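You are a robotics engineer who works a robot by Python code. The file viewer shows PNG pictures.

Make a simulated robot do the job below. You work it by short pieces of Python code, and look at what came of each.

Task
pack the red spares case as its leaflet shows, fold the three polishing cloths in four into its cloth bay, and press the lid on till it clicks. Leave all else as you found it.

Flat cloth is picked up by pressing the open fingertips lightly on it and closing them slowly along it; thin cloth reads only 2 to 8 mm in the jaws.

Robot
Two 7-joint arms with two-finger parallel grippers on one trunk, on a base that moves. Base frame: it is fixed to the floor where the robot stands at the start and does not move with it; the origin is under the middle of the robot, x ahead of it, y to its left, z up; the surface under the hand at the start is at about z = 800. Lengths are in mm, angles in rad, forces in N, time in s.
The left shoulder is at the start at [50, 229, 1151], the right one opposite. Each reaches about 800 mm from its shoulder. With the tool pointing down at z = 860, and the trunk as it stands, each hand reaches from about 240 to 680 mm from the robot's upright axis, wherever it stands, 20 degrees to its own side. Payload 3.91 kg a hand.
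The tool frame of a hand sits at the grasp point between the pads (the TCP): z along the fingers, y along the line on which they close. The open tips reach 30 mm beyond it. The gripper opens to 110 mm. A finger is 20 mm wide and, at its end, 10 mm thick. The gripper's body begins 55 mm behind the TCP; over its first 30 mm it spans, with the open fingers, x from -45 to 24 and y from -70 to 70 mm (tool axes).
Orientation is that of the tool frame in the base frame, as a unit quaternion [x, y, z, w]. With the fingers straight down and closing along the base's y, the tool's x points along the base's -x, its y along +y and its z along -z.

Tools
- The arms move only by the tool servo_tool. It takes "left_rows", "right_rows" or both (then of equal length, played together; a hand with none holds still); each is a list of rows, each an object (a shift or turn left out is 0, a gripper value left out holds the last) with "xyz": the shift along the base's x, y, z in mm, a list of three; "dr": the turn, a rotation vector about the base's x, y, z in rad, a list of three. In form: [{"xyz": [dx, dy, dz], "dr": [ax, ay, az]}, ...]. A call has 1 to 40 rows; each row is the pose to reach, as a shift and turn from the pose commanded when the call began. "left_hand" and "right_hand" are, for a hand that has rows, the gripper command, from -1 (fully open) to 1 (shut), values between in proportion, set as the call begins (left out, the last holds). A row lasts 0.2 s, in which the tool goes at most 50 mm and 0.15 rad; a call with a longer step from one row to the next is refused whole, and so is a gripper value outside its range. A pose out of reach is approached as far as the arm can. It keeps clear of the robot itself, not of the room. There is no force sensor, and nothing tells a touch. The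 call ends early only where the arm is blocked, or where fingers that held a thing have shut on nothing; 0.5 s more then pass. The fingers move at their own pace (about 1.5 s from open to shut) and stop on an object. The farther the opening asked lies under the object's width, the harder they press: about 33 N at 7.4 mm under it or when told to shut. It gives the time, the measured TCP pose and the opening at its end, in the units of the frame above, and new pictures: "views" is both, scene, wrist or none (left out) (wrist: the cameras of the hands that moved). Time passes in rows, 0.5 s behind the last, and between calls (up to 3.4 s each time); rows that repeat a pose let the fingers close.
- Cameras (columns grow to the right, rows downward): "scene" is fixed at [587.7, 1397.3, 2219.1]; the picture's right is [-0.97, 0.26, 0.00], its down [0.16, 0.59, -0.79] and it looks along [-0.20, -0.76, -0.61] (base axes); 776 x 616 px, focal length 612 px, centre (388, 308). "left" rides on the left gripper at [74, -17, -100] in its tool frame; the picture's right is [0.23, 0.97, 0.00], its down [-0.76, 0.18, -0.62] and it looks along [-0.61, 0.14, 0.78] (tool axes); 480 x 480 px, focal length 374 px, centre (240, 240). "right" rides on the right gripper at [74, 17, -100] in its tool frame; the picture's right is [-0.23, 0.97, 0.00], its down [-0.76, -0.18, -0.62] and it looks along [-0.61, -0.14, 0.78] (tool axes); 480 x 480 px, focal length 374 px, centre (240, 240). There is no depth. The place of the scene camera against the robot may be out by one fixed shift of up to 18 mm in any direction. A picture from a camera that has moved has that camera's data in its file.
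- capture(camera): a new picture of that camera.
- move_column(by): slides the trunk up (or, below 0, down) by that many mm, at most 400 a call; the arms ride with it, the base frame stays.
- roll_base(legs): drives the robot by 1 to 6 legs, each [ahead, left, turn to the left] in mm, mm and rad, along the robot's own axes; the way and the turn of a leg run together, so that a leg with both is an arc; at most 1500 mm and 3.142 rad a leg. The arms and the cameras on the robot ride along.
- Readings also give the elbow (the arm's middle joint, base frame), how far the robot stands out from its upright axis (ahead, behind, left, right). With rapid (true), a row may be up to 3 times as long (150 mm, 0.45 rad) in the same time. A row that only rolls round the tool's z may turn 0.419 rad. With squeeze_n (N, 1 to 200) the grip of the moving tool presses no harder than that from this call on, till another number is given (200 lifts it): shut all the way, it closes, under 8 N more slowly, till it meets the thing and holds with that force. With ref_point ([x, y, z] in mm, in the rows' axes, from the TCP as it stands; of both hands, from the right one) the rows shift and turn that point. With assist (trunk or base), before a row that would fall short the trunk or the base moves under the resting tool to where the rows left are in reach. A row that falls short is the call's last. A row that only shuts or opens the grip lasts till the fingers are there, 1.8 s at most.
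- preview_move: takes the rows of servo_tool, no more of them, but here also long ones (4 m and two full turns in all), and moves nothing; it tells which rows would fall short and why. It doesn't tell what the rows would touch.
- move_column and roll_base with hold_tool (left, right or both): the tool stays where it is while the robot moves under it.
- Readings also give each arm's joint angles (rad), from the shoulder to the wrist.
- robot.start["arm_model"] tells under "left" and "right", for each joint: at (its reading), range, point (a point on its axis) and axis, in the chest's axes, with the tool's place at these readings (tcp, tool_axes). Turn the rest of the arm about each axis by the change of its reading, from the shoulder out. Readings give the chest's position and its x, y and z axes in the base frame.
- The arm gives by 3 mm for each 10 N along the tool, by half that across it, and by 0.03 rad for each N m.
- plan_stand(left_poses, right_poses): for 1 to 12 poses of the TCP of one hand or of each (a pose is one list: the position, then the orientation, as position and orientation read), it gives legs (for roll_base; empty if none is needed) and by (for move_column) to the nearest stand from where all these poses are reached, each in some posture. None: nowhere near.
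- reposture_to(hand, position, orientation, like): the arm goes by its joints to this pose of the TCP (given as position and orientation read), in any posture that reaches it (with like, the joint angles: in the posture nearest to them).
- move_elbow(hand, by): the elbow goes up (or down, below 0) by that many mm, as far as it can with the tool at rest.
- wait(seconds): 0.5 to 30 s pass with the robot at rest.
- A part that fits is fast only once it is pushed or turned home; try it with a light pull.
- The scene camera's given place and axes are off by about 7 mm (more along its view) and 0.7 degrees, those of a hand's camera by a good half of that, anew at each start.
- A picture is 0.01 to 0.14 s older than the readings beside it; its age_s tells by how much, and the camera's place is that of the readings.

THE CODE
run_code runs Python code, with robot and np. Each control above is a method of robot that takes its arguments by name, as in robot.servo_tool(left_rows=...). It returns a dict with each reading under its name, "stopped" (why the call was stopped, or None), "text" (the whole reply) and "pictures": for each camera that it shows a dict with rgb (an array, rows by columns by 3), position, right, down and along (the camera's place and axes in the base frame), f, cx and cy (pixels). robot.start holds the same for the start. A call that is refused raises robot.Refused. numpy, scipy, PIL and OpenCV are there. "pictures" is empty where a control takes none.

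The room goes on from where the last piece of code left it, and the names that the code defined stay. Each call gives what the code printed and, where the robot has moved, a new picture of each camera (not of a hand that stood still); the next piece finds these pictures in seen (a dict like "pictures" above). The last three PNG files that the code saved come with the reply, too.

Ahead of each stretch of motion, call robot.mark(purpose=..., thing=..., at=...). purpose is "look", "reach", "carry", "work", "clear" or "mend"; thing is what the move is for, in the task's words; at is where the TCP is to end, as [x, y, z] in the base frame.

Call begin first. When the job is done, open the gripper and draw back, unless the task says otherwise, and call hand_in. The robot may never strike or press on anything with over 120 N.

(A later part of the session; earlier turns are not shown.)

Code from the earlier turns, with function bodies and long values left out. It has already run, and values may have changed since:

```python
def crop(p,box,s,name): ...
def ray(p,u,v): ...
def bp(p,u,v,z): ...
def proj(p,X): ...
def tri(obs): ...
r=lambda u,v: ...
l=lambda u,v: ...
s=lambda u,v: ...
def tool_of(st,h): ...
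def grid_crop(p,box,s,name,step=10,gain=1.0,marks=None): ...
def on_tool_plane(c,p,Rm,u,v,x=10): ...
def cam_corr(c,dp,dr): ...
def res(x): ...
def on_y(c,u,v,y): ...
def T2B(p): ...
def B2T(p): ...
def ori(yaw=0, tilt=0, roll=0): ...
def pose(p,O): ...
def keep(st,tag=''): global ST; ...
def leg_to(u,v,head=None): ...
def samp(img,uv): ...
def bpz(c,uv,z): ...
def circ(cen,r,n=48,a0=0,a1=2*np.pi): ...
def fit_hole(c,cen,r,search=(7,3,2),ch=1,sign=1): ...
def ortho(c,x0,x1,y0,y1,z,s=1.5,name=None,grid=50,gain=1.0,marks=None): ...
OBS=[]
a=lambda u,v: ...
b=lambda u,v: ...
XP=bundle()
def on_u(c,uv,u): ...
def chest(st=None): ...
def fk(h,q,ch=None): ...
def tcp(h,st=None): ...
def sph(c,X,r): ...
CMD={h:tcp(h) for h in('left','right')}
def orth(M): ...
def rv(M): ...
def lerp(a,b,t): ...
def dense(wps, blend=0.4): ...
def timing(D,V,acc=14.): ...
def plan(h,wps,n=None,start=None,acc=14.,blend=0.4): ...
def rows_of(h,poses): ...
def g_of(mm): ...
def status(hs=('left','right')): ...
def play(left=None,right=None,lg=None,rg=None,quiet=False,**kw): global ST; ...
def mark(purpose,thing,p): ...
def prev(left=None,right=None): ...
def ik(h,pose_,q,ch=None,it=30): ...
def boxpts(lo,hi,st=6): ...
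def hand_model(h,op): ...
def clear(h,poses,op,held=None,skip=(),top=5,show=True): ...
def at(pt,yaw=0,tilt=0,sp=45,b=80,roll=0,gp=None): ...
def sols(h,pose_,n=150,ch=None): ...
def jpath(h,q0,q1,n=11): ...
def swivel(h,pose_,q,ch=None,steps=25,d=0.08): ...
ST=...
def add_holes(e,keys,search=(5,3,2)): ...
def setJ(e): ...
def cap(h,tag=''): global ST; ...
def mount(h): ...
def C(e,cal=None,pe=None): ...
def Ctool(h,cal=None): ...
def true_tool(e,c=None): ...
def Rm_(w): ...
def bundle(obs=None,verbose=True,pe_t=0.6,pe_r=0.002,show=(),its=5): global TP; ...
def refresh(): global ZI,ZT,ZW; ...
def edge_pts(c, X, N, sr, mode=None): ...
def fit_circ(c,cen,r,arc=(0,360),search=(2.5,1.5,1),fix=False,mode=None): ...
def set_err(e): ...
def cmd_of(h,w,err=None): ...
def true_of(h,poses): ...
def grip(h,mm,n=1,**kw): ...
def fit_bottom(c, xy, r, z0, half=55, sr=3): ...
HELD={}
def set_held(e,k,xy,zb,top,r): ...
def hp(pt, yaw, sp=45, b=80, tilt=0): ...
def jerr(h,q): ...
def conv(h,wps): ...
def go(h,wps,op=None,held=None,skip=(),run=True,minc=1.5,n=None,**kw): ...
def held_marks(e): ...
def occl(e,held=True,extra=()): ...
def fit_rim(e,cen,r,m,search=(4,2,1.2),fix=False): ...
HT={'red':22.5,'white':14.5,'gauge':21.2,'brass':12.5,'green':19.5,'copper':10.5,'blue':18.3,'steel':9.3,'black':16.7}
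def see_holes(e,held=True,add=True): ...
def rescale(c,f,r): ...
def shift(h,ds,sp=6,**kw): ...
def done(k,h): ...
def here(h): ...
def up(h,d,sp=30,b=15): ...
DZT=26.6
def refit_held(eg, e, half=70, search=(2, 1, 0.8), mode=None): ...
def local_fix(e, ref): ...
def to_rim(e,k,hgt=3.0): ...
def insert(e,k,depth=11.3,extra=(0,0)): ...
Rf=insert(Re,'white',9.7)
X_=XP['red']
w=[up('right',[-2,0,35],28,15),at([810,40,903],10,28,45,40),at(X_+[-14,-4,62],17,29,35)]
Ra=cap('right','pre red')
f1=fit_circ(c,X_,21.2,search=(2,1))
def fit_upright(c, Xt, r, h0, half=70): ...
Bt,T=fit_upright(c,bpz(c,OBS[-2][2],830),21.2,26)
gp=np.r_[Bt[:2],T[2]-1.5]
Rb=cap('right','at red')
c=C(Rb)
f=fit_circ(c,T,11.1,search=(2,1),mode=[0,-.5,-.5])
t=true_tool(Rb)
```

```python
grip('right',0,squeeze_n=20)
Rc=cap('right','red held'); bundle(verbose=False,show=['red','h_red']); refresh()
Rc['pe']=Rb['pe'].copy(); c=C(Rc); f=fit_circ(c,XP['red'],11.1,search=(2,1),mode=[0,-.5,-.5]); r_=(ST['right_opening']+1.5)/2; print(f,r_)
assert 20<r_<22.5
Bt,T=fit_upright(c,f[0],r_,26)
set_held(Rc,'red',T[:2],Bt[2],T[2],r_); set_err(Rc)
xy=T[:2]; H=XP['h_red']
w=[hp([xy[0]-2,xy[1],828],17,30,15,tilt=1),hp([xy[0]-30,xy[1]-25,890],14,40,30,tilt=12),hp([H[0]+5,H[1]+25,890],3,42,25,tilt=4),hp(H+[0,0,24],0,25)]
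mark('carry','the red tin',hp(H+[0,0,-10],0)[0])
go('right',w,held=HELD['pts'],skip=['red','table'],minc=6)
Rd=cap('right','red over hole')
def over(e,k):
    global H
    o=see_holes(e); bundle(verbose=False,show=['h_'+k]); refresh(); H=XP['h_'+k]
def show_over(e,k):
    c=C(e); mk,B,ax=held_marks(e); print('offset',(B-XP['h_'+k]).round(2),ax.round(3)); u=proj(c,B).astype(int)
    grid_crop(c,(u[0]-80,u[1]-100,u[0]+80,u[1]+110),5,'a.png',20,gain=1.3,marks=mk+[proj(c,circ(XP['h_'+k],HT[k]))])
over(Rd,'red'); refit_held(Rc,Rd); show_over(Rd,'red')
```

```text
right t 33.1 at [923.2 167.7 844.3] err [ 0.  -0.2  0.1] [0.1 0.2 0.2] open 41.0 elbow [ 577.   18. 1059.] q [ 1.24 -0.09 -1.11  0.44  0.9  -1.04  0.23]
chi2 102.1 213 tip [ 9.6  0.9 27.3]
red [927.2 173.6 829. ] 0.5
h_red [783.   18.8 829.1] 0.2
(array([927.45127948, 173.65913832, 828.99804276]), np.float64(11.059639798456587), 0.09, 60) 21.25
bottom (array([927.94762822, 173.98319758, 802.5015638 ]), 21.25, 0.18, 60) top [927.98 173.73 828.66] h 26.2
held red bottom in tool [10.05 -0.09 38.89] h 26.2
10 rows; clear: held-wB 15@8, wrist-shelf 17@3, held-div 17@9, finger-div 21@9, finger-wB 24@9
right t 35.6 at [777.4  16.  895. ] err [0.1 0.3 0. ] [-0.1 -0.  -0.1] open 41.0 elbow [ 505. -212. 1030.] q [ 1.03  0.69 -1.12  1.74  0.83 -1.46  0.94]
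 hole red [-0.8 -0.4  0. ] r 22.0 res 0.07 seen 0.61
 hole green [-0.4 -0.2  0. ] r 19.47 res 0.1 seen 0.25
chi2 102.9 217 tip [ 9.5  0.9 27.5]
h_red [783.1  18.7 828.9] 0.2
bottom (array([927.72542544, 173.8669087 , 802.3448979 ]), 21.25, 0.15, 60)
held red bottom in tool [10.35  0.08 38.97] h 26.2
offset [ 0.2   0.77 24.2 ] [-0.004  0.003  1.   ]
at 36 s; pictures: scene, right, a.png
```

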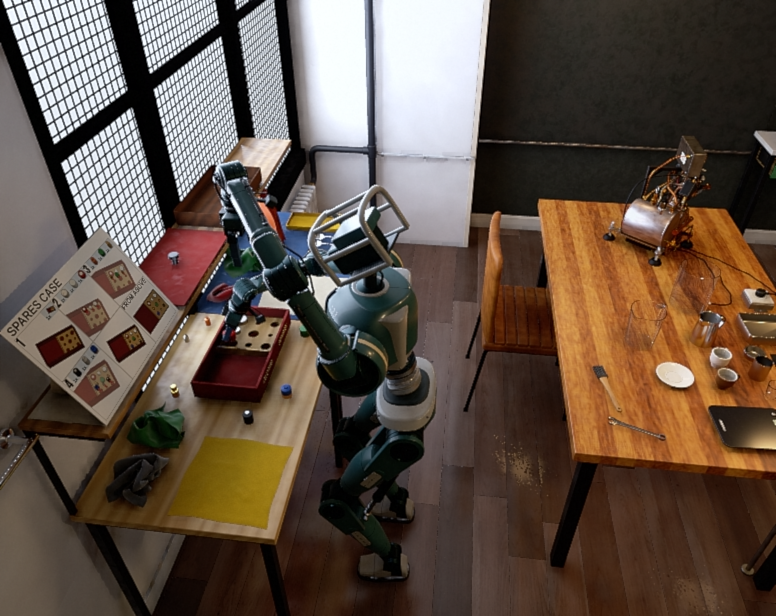

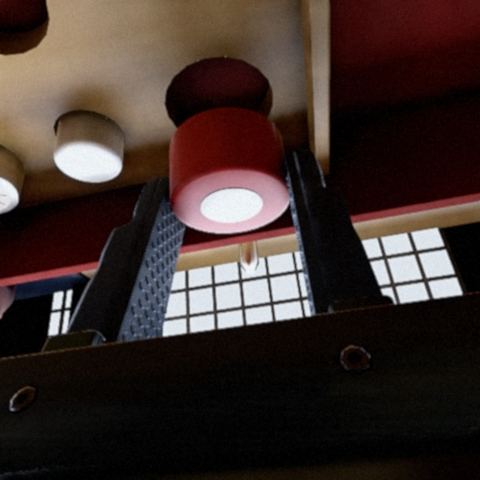

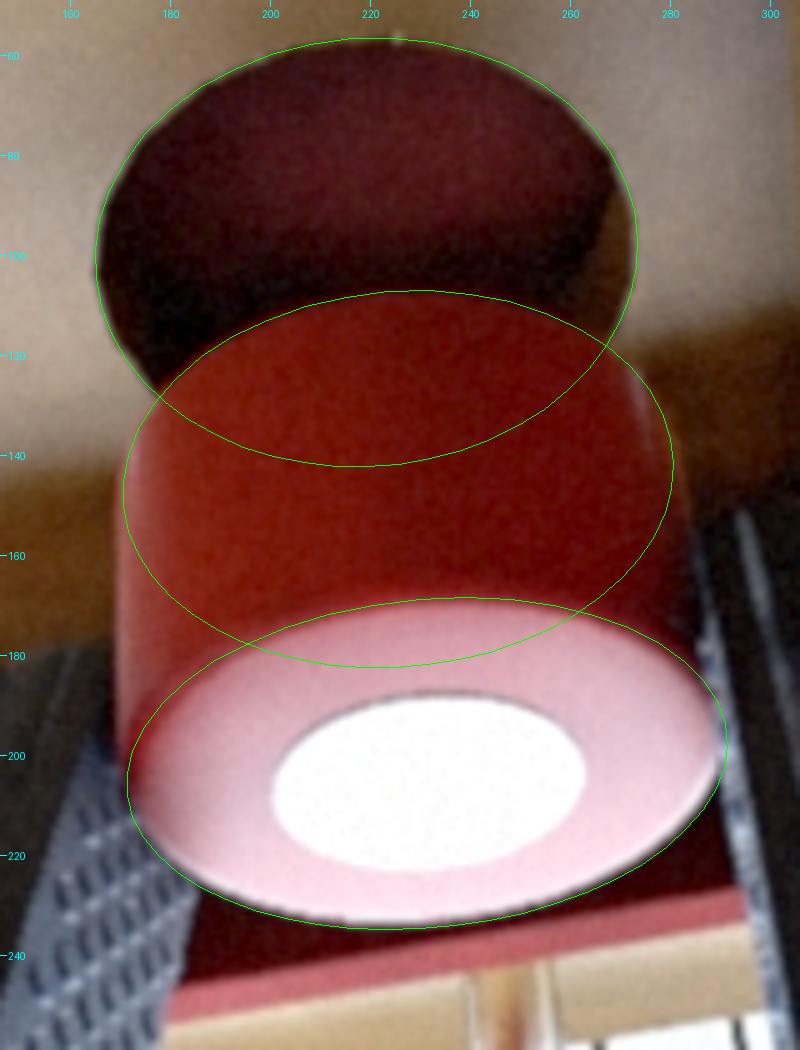

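```python
Re=to_rim(Rd,'red')
```

```text
right t 36.5 at [777.3  15.5 873.7] err [ 0.2  0.6 -0.1] [-0.  -0.1 -0.1] open 41.0 elbow [ 501. -211. 1022.] q [ 1.    0.69 -1.13  1.72  0.79 -1.41  0.94]
 hole brass [-0.1 -0.1  0. ] r 12.47 res 0.02 seen 0.36
 hole green [-0.1 -0.2  0. ] r 19.48 res 0.08 seen 0.32
offset [0.03 0.53 2.97]
at 37 s; pictures: scene, right, a.png
```

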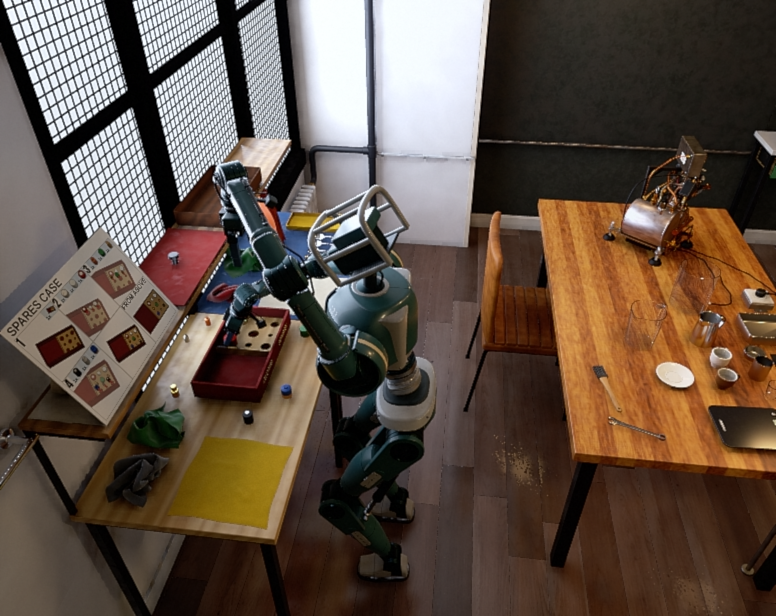

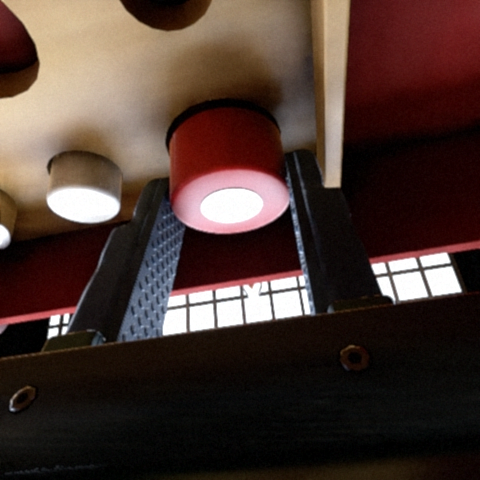

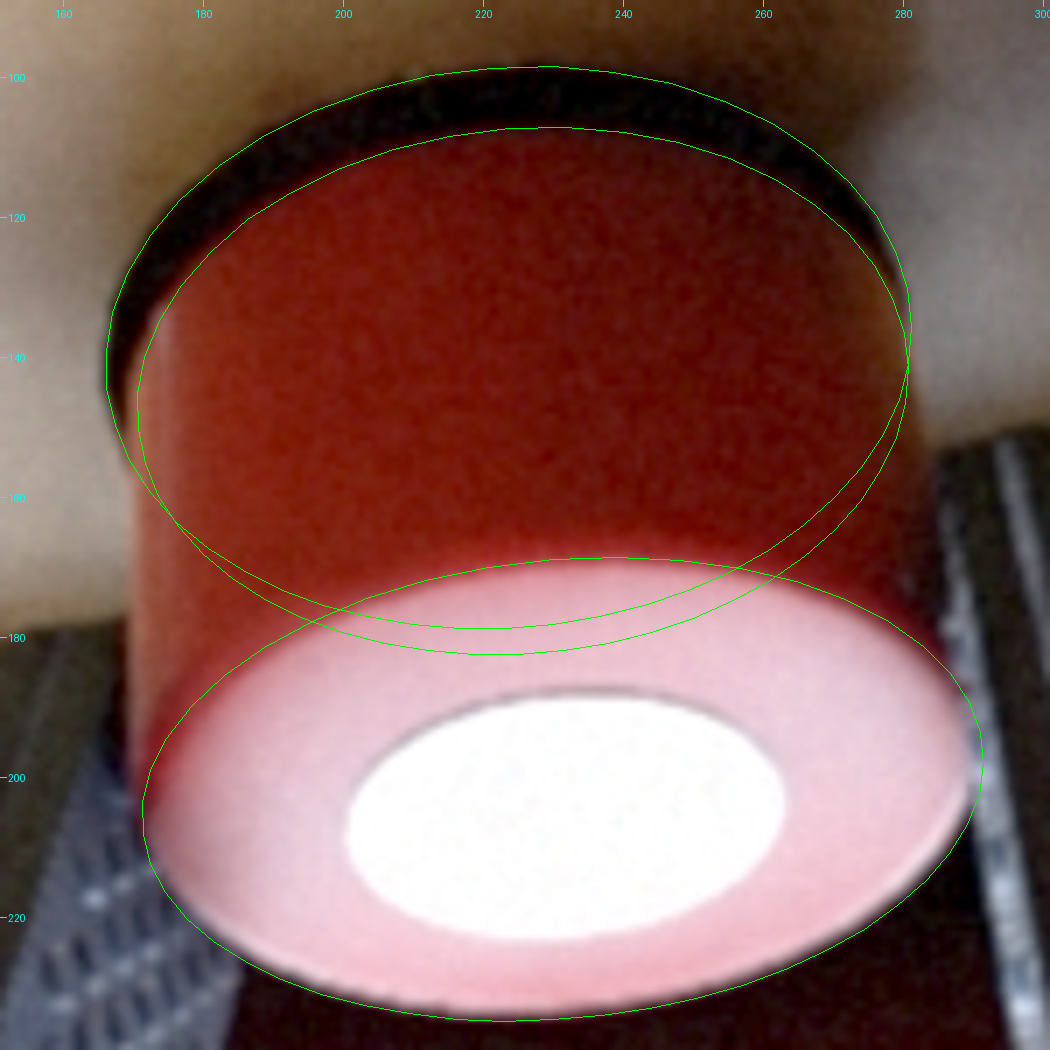

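```python
Rf=insert(Re,'red',7.7,extra=(0,0.1))
```

```text
right t 38.0 at [776.6  14.8 862.8] err [-0.5  0.4 -0.3] [-0.  -0.1 -0.1] open 41.0 elbow [ 498. -210. 1017.] q [ 0.98  0.69 -1.14  1.71  0.78 -1.39  0.94]
 hole brass [-0.1  0.1  0. ] r 12.44 res 0.06 seen 0.55
 hole green [-0.   0.1  0. ] r 19.47 res 0.07 seen 0.3
offset [-0.64 -0.13 -8.07]
at 38 s; pictures: scene, right, a.png
```

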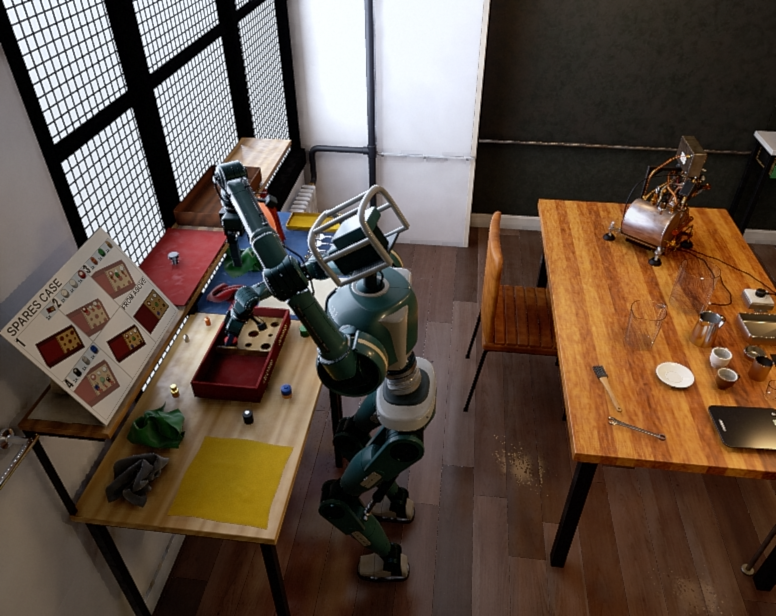

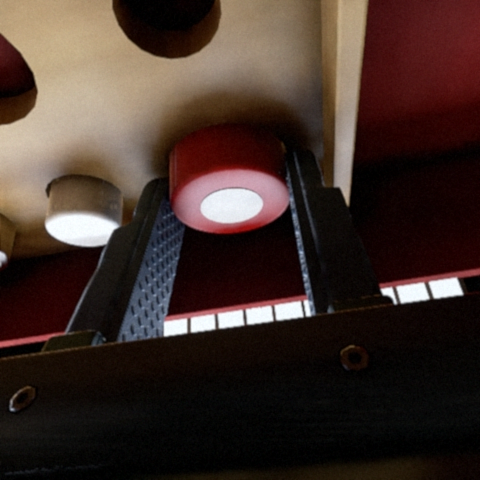

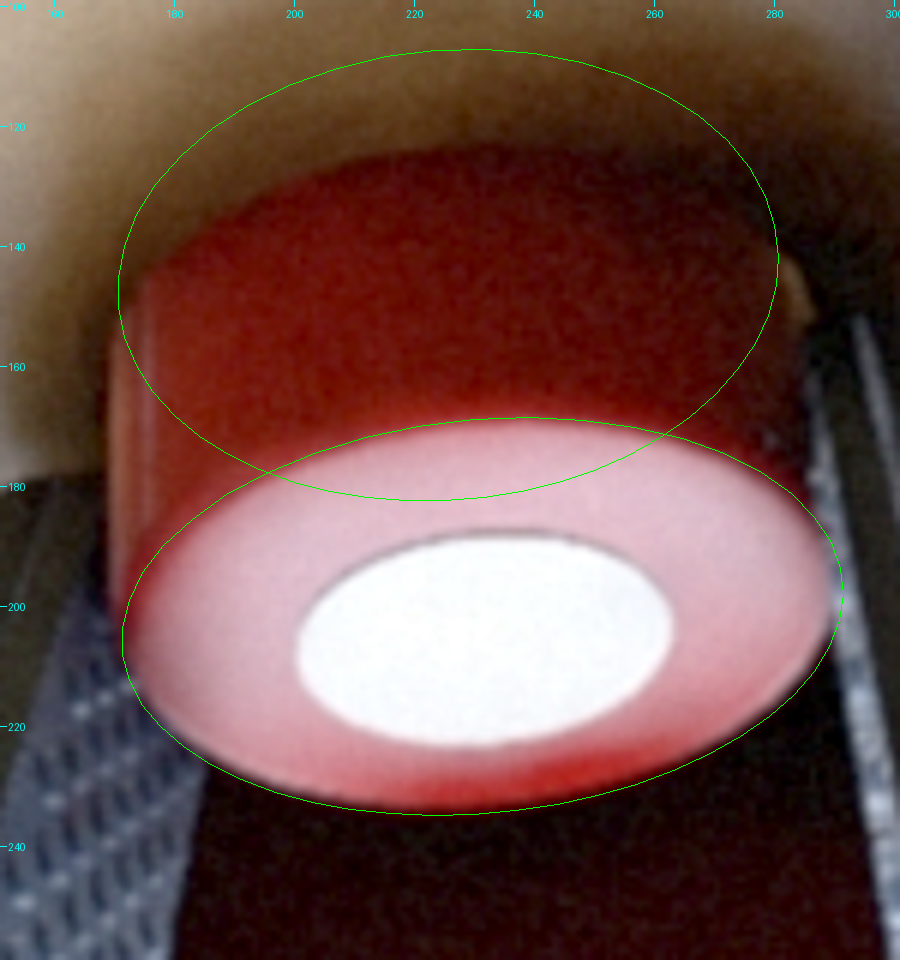

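```python
mark('clear','the red tin',CMD['right'][0])
grip('right',46); Rg=cap('right','red released'); Rg['pe']=Rf['pe'].copy(); c=C(Rg); print(fit_circ(c,[*H[:2],ZI-12+26.2],11.1,search=(3,1.5,1),mode=[0,-.5,-.5]),H)
done('red',26.2); set_err(Rg)
X_=XP['copper']
w=[up('right',[-2,0,35],28,15),at([812,-20,903],0,28,45,40),at(X_+[-10,0,52],-5,26,35)]
mark('reach','the copper spare',X_)
go('right',w,op=46,skip=['red'])
Ra=cap('right','pre copper'); c=C(Ra)
grid_crop(c,(160,20,300,170),8,'a.png',10,gain=1.0,marks=[proj(c,circ([*X_[:2],z],r_)) for z,r_ in((ZI-DZT,9.5),(ZI-DZT+28,9.5),(X_[2],5))])
```

```text
right t 38.6 at [777.1  14.5 862.9] err [-0.1  0.  -0.2] [-0.1 -0.  -0.1] open 46.1 elbow [ 498. -210. 1017.] q [ 0.98  0.69 -1.14  1.71  0.78 -1.39  0.94]
(array([783.34395038,  18.00428111, 843.1448979 ]), np.float64(11.257979657453118), 0.09, 60) [783.11792397  18.6817766  828.93864869]
8 rows; clear: finger-div 3@0, finger-white 13@0, finger-insert 14@0, wrist-shelf 15@5, finger-wB 17@3
right t 40.5 at [ 892.9 -100.5  910.4] err [0.2 0.3 0.4] [ 0.1 -0.1  0.3] open 46.1 elbow [ 528. -198. 1058.] q [ 1.17  0.64 -1.05  1.15  0.94 -1.27  0.53]
at 41 s; pictures: scene, right, a.png
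```

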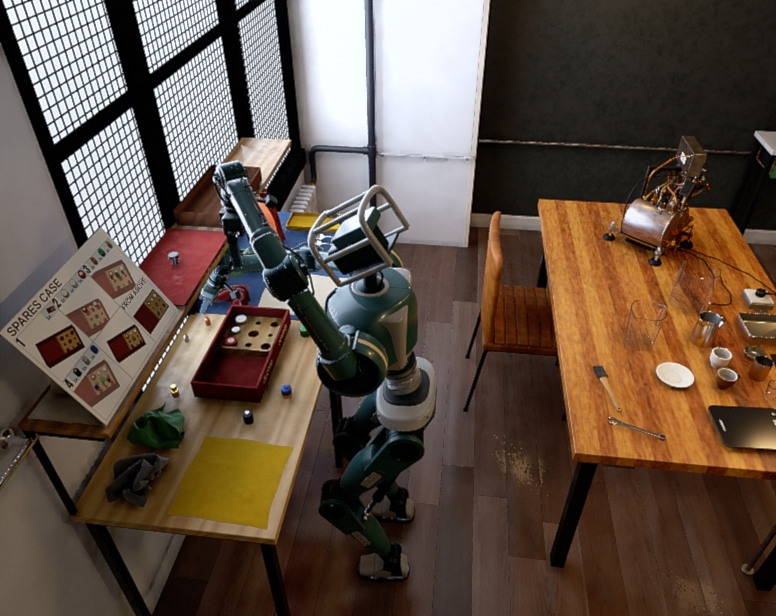

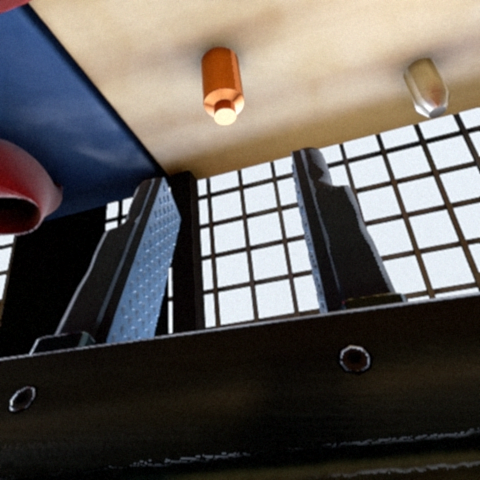

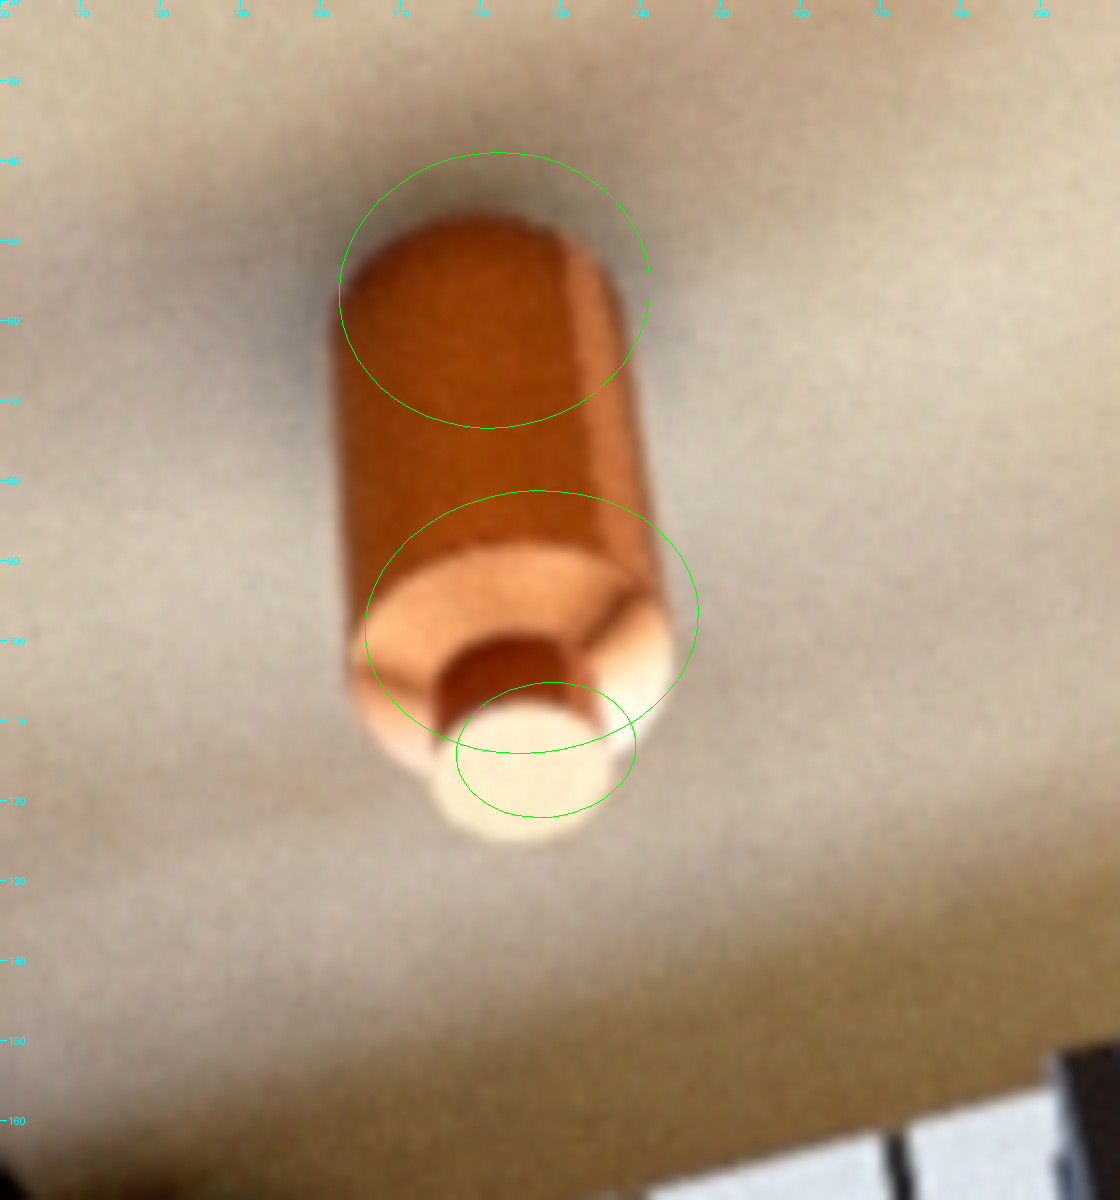

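```python
f=fit_circ(c,bpz(c,(225.2,116.5),837.4),5.1,search=(1.2,.8),mode=[-.3,-.4,-.3]); print(f)
OBS.append((Ra,'copper',proj(c,f[0]),0.4)); OBS.append((Ra,'steel',np.array([436.5,112.5]),1.0))
Bt,T=fit_upright(c,f[0],9.3,35)
grid_crop(c,(160,20,300,170),6,'b.png',10,gain=1.0,marks=[proj(c,circ([*Bt[:2],z],r_)) for z,r_ in((Bt[2],9.3),(Bt[2]+27,9.3),(T[2],5.1))])
set_err(Ra); gp=np.r_[Bt[:2],Bt[2]+27]
go('right',[at(gp+[-2,0,30],-5,20,30),at(gp,-5,16,15)],op=34,skip=['copper'])
Rb=cap('right','at copper'); c=C(Rb); f=fit_circ(c,T,5.1,search=(1.5,1),mode=[-.3,-.4,-.3]); print(f); OBS.append((Rb,'copper',proj(c,f[0]),0.4))
t=true_tool(Rb); print('in tool',t[1].T@(f[0]-t[0]))
grid_crop(c,(160,100,310,260),6,'a.png',20,gain=1.0,marks=[proj(c,circ(f[0],f[1])),proj(c,circ([*f[0][:2],ZI-DZT],9.3))])
```

```text
(array([912.95808991, -99.5145381 , 837.4       ]), np.float64(5.217980646039274), 0.11, 60)
bottom (array([913.01457482, -99.27925477, 802.3448979 ]), 9.3, 0.11, 60) top [912.96 -99.51 837.4 ] h 35.1
5 rows; clear: finger-table 16@4, wrist-shelf 23@0, cam-wB 34@4, body-wB 43@4, body-wR 43@4
right t 41.9 at [ 909.  -103.   847.6] err [-0.1  0.  -0.6] [-0.2  0.   0.1] open 34.2 elbow [ 560. -136. 1055.] q [ 1.2   0.42 -1.06  0.68  0.99 -1.25  0.3 ]
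(array([913.48694085, -99.48451082, 837.40272855]), np.float64(5.273635723260256), 0.11, 60)
in tool [-2.97471341  0.04454507  8.52612494]
at 42 s; pictures: scene, right, b.png, a.png
```

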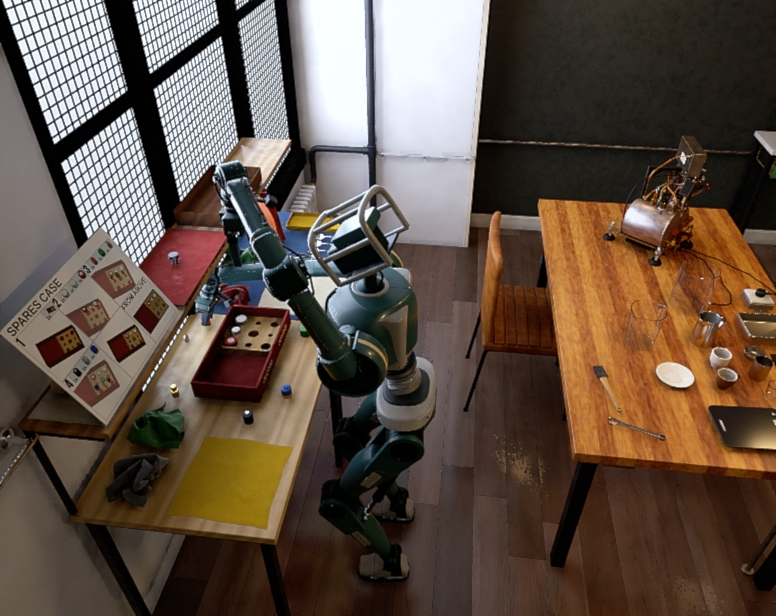

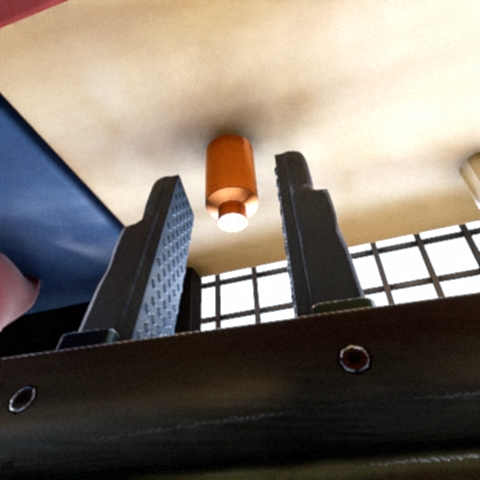

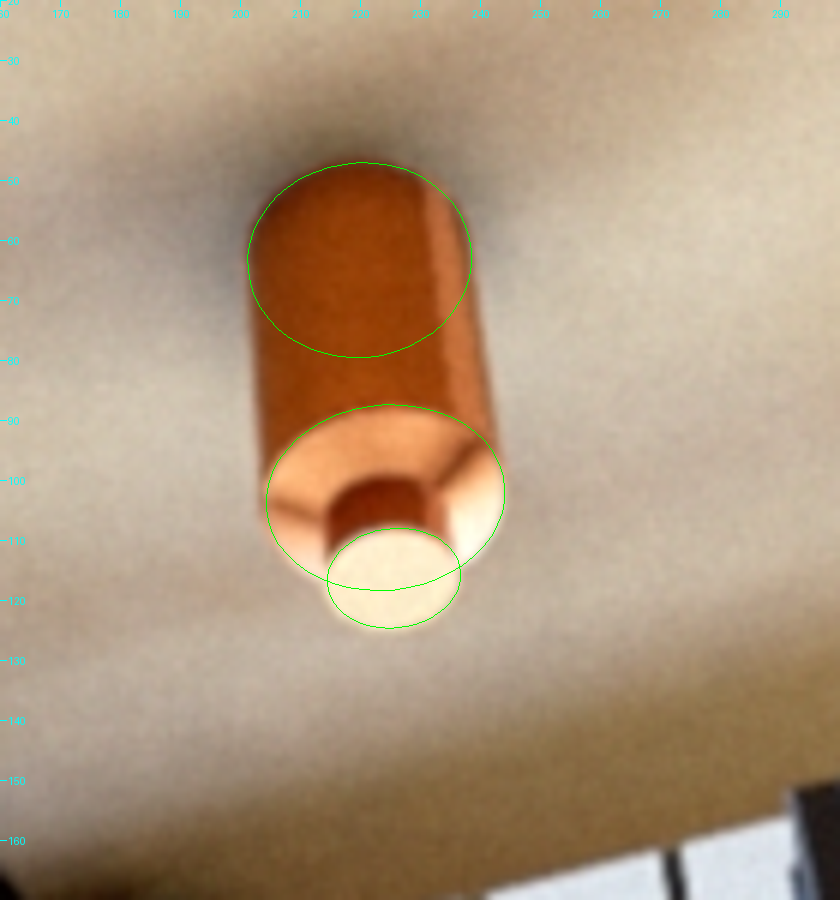

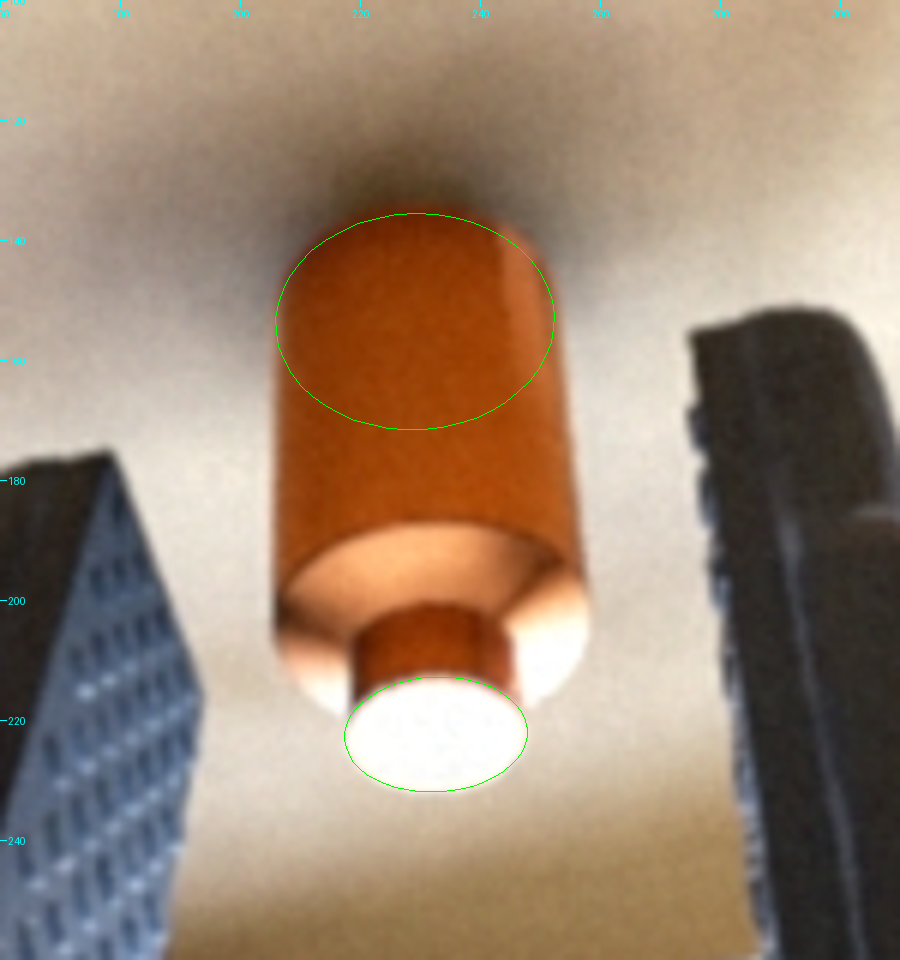

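```python
grip('right',0,squeeze_n=20)
Rc=cap('right','copper held'); bundle(verbose=False,show=['copper','steel']); refresh()
Rc['pe']=Rb['pe'].copy(); c=C(Rc); f=fit_circ(c,XP['copper'],5.2,search=(1.5,1),mode=[-.3,-.4,-.3]); r_=(ST['right_opening']+1.7)/2; print(f,r_)
assert 8.5<r_<10.3
Bt,T=fit_upright(c,f[0],r_,35)
set_held(Rc,'copper',Bt[:2],Bt[2],Bt[2]+27,r_); set_err(Rc)
xy=Bt[:2]; H=XP['h_copper']
w=[hp([xy[0]-2,xy[1],828],-5,30,15,tilt=3),hp([xy[0]-25,xy[1]+3,890],-5,40,30,tilt=21),hp([H[0]+25,H[1]+5,890],-3,42,30,tilt=7),hp(H+[0,0,20],0,25)]
mark('carry','the copper spare',hp(H+[0,0,-10],0)[0])
go('right',w,held=HELD['pts'],skip=['copper','table'],minc=6)
Rd=cap('right','copper over hole')
over(Rd,'copper'); refit_held(Rc,Rd); show_over(Rd,'copper')
```

```text
right t 43.0 at [ 909.  -102.9  847.9] err [-0.1  0.2 -0.3] [-0.3  0.   0.3] open 17.6 elbow [ 560. -137. 1055.] q [ 1.2   0.42 -1.06  0.68  0.99 -1.25  0.3 ]
chi2 105.7 223 tip [ 9.6  0.9 27.6]
copper [910.6 -98.6 839.1] 2.0
steel [952.6  -1.6 834.3] 0.8
(array([910.70666615, -98.90550324, 839.07651782]), np.float64(5.26443981171549), 0.09, 60) 9.65
bottom (array([913.19761692, -99.50594469, 802.15763692]), 9.65, 0.08, 60) top [913.15 -99.65 837.02] h 34.9
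held copper bottom in tool [ 6.63  0.08 42.47] h 27.0
10 rows; clear: finger-wR 17@9, wrist-shelf 19@3, held-insert 20@9, held-wB 21@5, held-wR 26@9
right t 45.5 at [ 717.4 -101.8  894.2] err [-0.4  0.6 -0.2] [-0.   0.1 -0.3] open 17.6 elbow [ 431. -289. 1063.] q [ 0.96  1.05 -1.05  1.87  1.09 -1.43  0.77]
 hole green [-0.4 -0.5  0. ] r 19.16 res 0.07 seen 1.0
 hole copper [-0.4 -0.5  0. ] r 10.18 res 0.07 seen 0.71
chi2 106.2 227 tip [ 9.6  0.9 27.6]
h_copper [721.9 -99.7 828.6] 0.2
bottom (array([912.65140331, -99.35541518, 802.02055507]), 9.65, 0.34, 60)
held copper bottom in tool [ 7.18  0.12 42.41] h 27.0
offset [-0.74  0.84 20.29] [ 0.001 -0.004  1.   ]
at 45 s; pictures: scene, right, a.png
```

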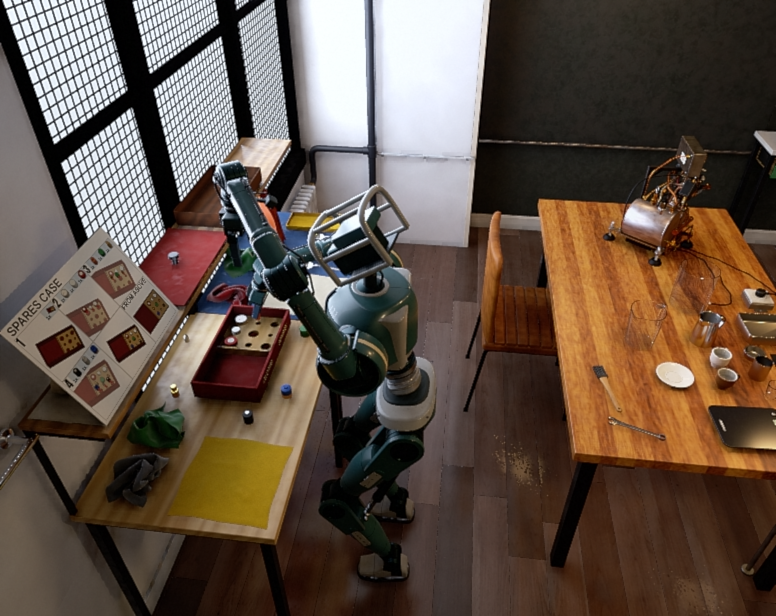

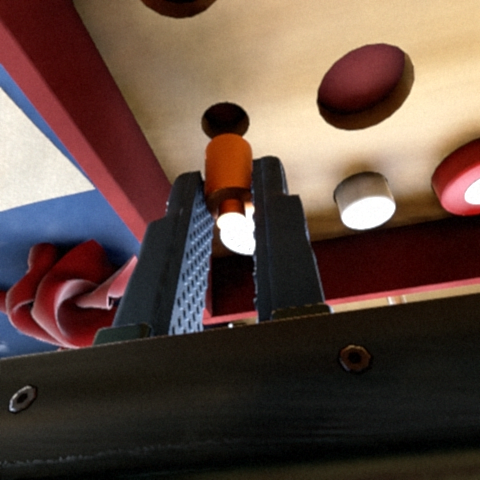

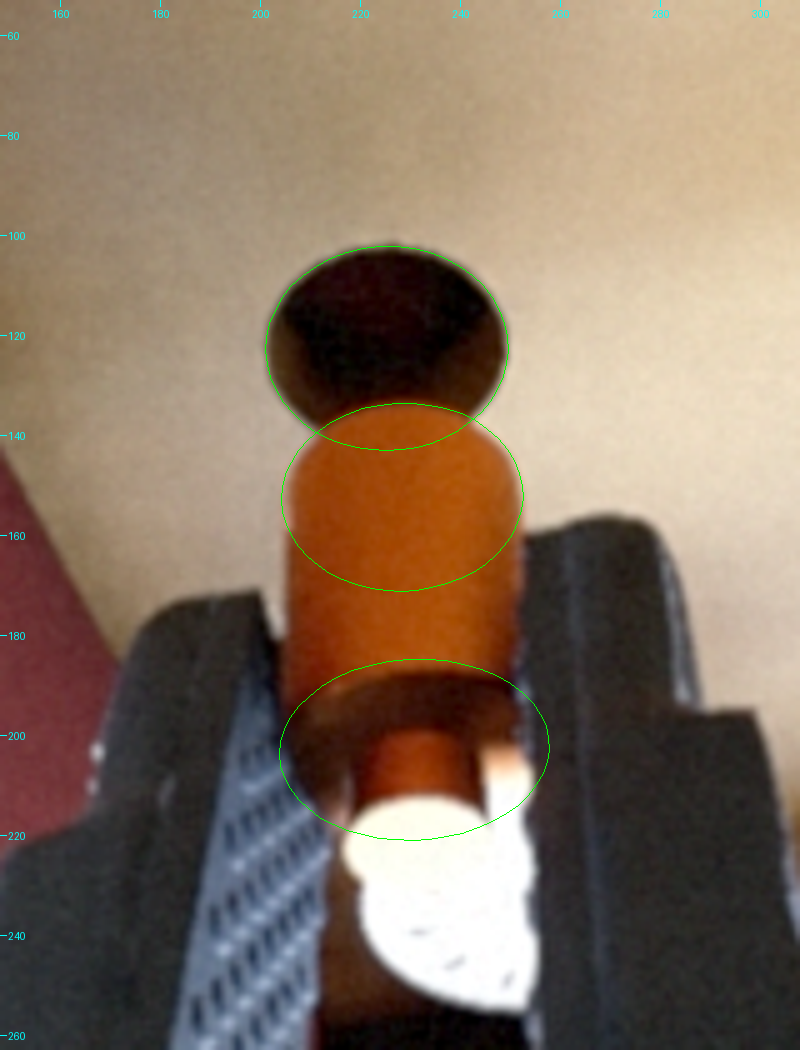

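```python
OBS[:]=[o for o in OBS if not(o[1] in('copper','steel') and o[0]['tag'] in('start','stand1'))]
HELD['B'][0]=6.85
Re=to_rim(Rd,'copper')
```

```text
right t 46.5 at [ 718.3 -103.4  877.4] err [ 0.1 -0.1  0.4] [-0.2  0.1 -0.3] open 17.6 elbow [ 429. -288. 1058.] q [ 0.93  1.04 -1.06  1.85  1.06 -1.4   0.76]
 hole green [ 0.2 -0.1  0. ] r 19.25 res 0.07 seen 1.0
 hole black [-0.1  0.1  0. ] r 16.59 res 0.06 seen 0.38
offset [ 0.35 -0.53  3.64]
at 46 s; pictures: scene, right, a.png
```

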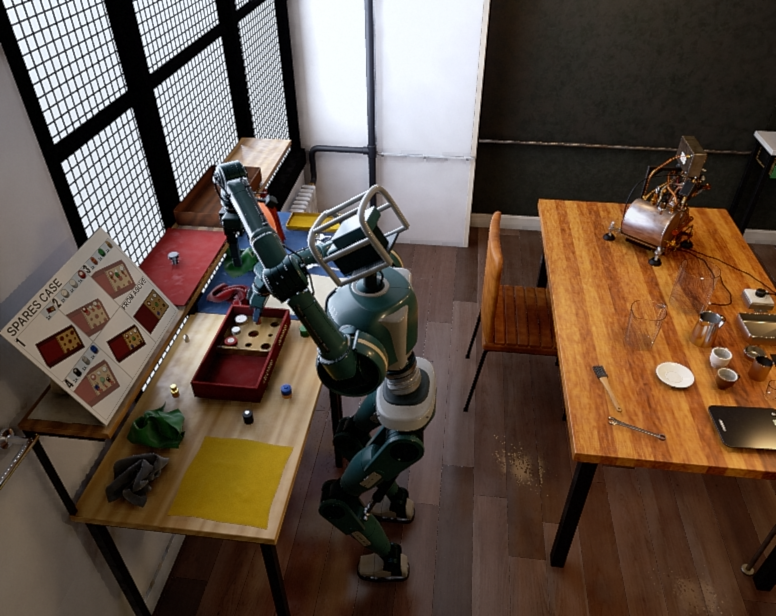

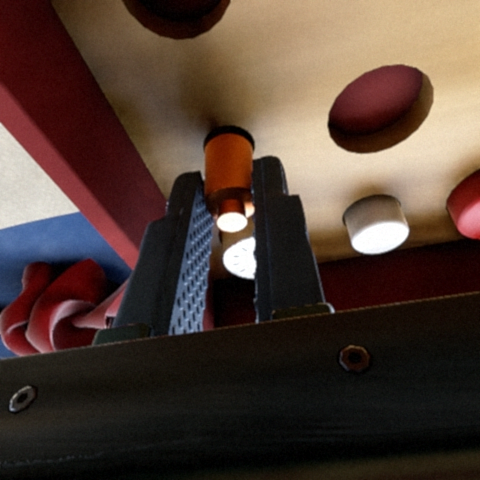

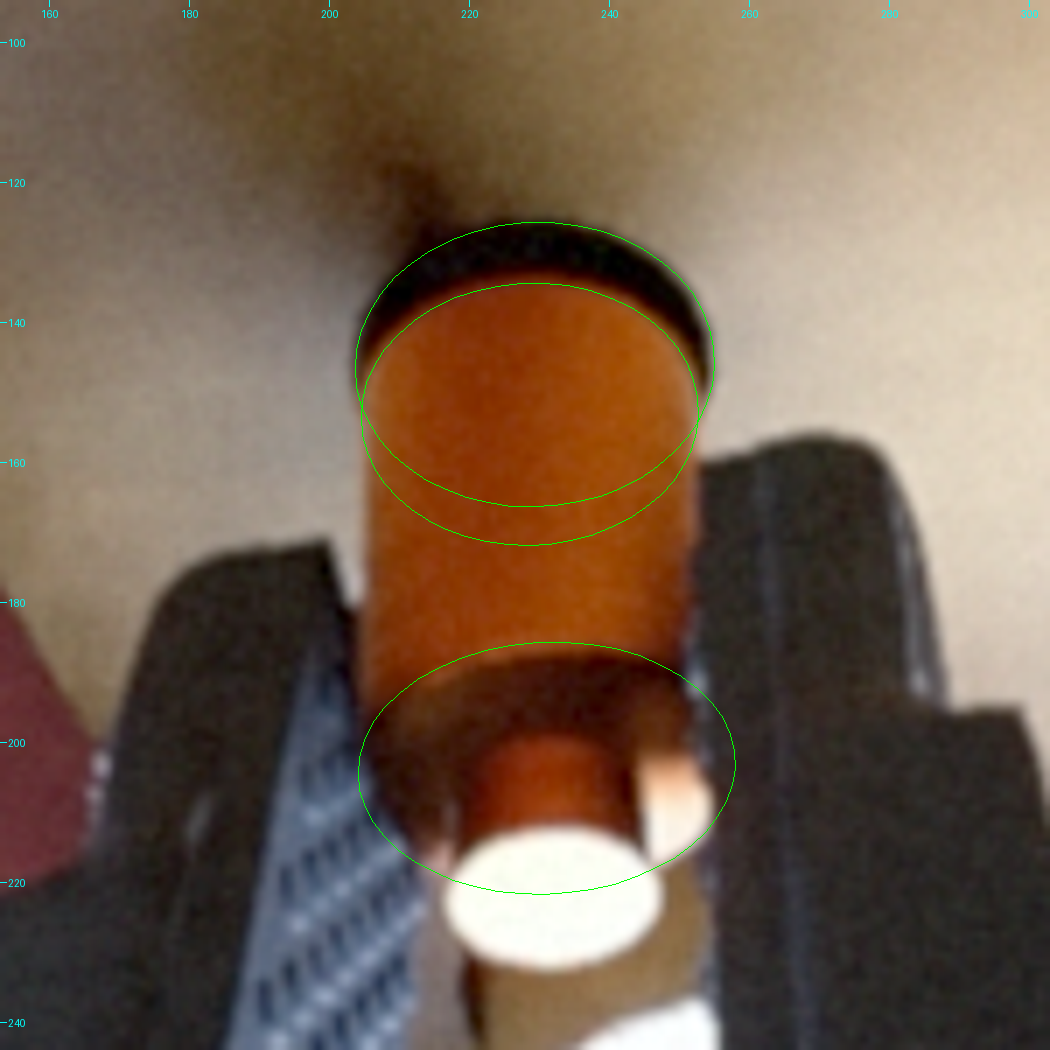

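```python
Rf=insert(Re,'copper',10.5,extra=(0.1,-0.15))
```

```text
right t 48.0 at [ 718.3 -103.2  862.2] err [ 0.3 -0.3 -0.7] [-0.2  0.1 -0.3] open 17.6 elbow [ 428. -286. 1052.] q [ 0.91  1.03 -1.08  1.84  1.04 -1.36  0.76]
 hole green [0.2 0.1 0. ] r 19.24 res 0.07 seen 1.0
 hole black [0.2 0.2 0. ] r 16.36 res 0.05 seen 0.51
offset [  0.11  -0.62 -11.62]
at 48 s; pictures: scene, right, a.png
```

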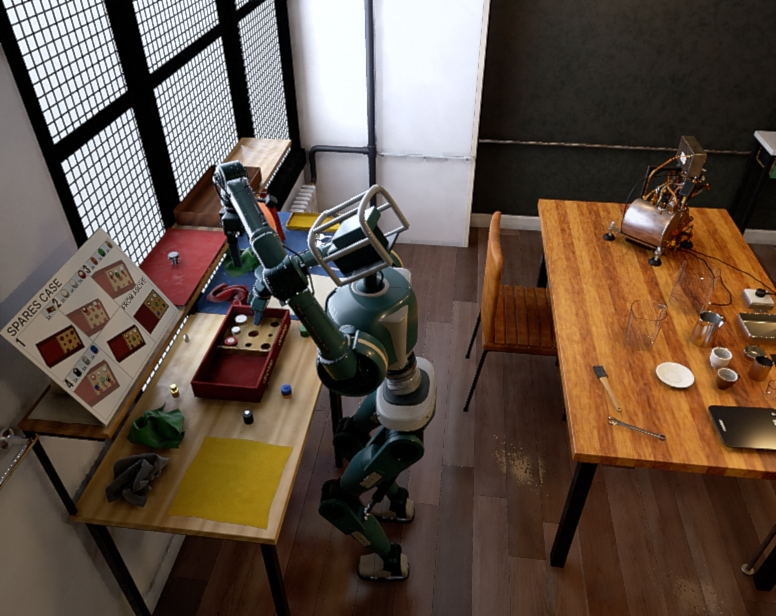

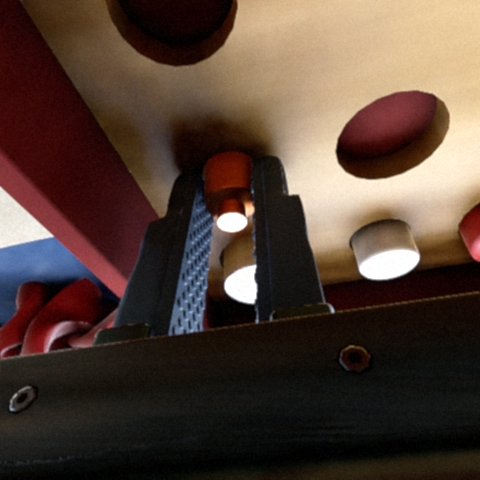

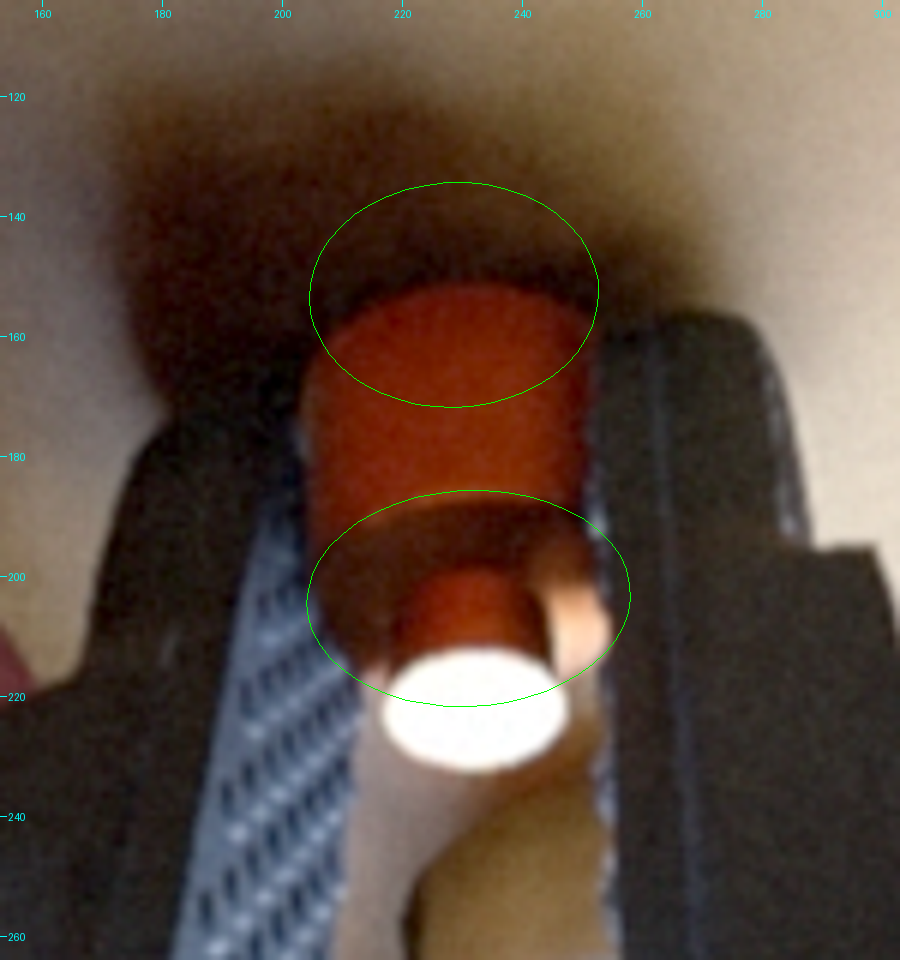

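```python
mark('clear','the copper spare',CMD['right'][0])
grip('right',27); done('copper',35); set_err(Rf)
X_=XP['green']
w=[up('right',[-1,0,40],30,15),at([660,-95,908],0,10,45,40),at(X_+[0,0,62],0,4,35)]
go('right',w,op=40,skip=['copper'],run=False)
prev(right=plan('right',w+[at(X_,0,4)]))
```

```text
right t 48.5 at [ 717.9 -102.6  863.4] err [-0.1  0.3  0.5] [-0.2  0.1 -0.3] open 26.6 elbow [ 428. -287. 1053.] q [ 0.91  1.03 -1.07  1.84  1.04 -1.37  0.76]
8 rows; clear: finger-wR 2@0, finger-insert 14@0, finger-wF 22@4, finger-gauge 33@0, finger-table 42@0
every row is in reach
every row is in reach
at 49 s; pictures: scene, right
```

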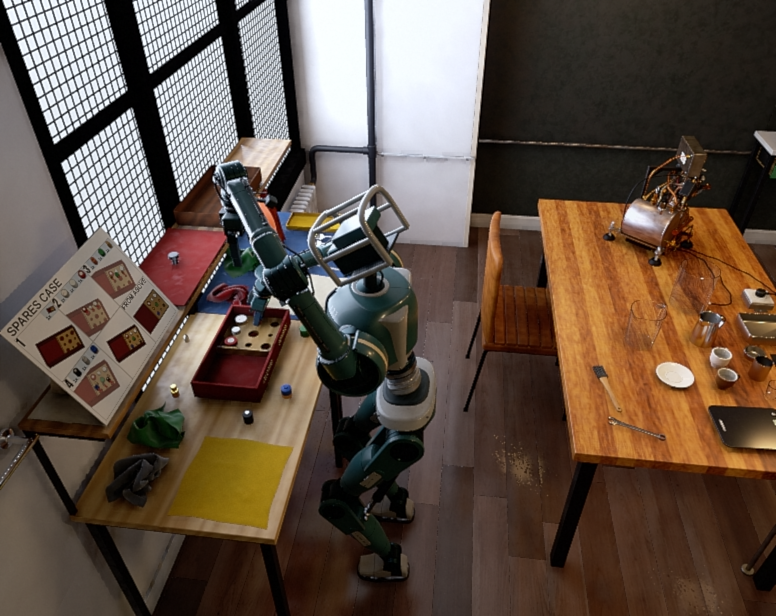

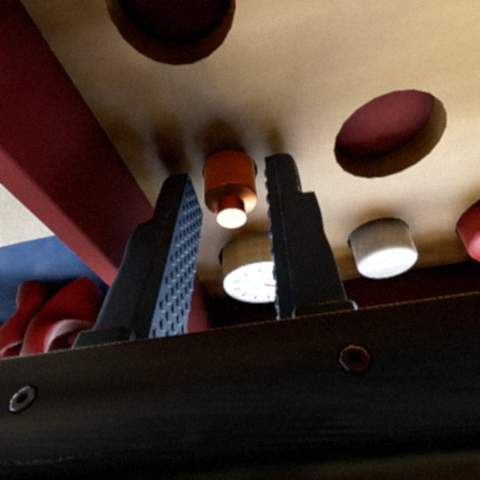

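```python
mark('reach','the green spare',X_)
go('right',w,op=34,skip=['copper'])
Ra=cap('right','pre green'); c=C(Ra); f=fit_circ(c,X_,18,search=(3,1.5,1)); print(f)
OBS.append((Ra,'green',proj(c,f[0]),0.4))
Bt,T=fit_upright(c,f[0],18.5,30)
grid_crop(c,(150,40,310,200),6,'a.png',10,gain=1.0,marks=[proj(c,circ([*Bt[:2],z],r_)) for z,r_ in((Bt[2],18.5),(T[2],18.5))]+[proj(c,circ(f[0],f[1]))])
```

```text
8 rows; clear: finger-wR 4@0, finger-insert 14@0, finger-wF 22@4, finger-gauge 32@0, finger-table 42@0
right t 50.6 at [547.7 -88.4 912.4] err [-0.8  0.2  0.2] [-0.3 -0.3  0.1] open 33.8 elbow [ 353. -329. 1105.] q [ 0.83  1.36 -1.    2.4   1.29 -1.53  1.  ]
(array([551.08040719, -88.40406008, 830.75606365]), np.float64(18.356098934015932), 0.18, 60)
bottom (array([550.05805506, -88.14587103, 802.02055507]), 18.5, 0.15, 60) top [550.06 -88.13 832.89] h 30.9
at 51 s; pictures: scene, right, a.png
```

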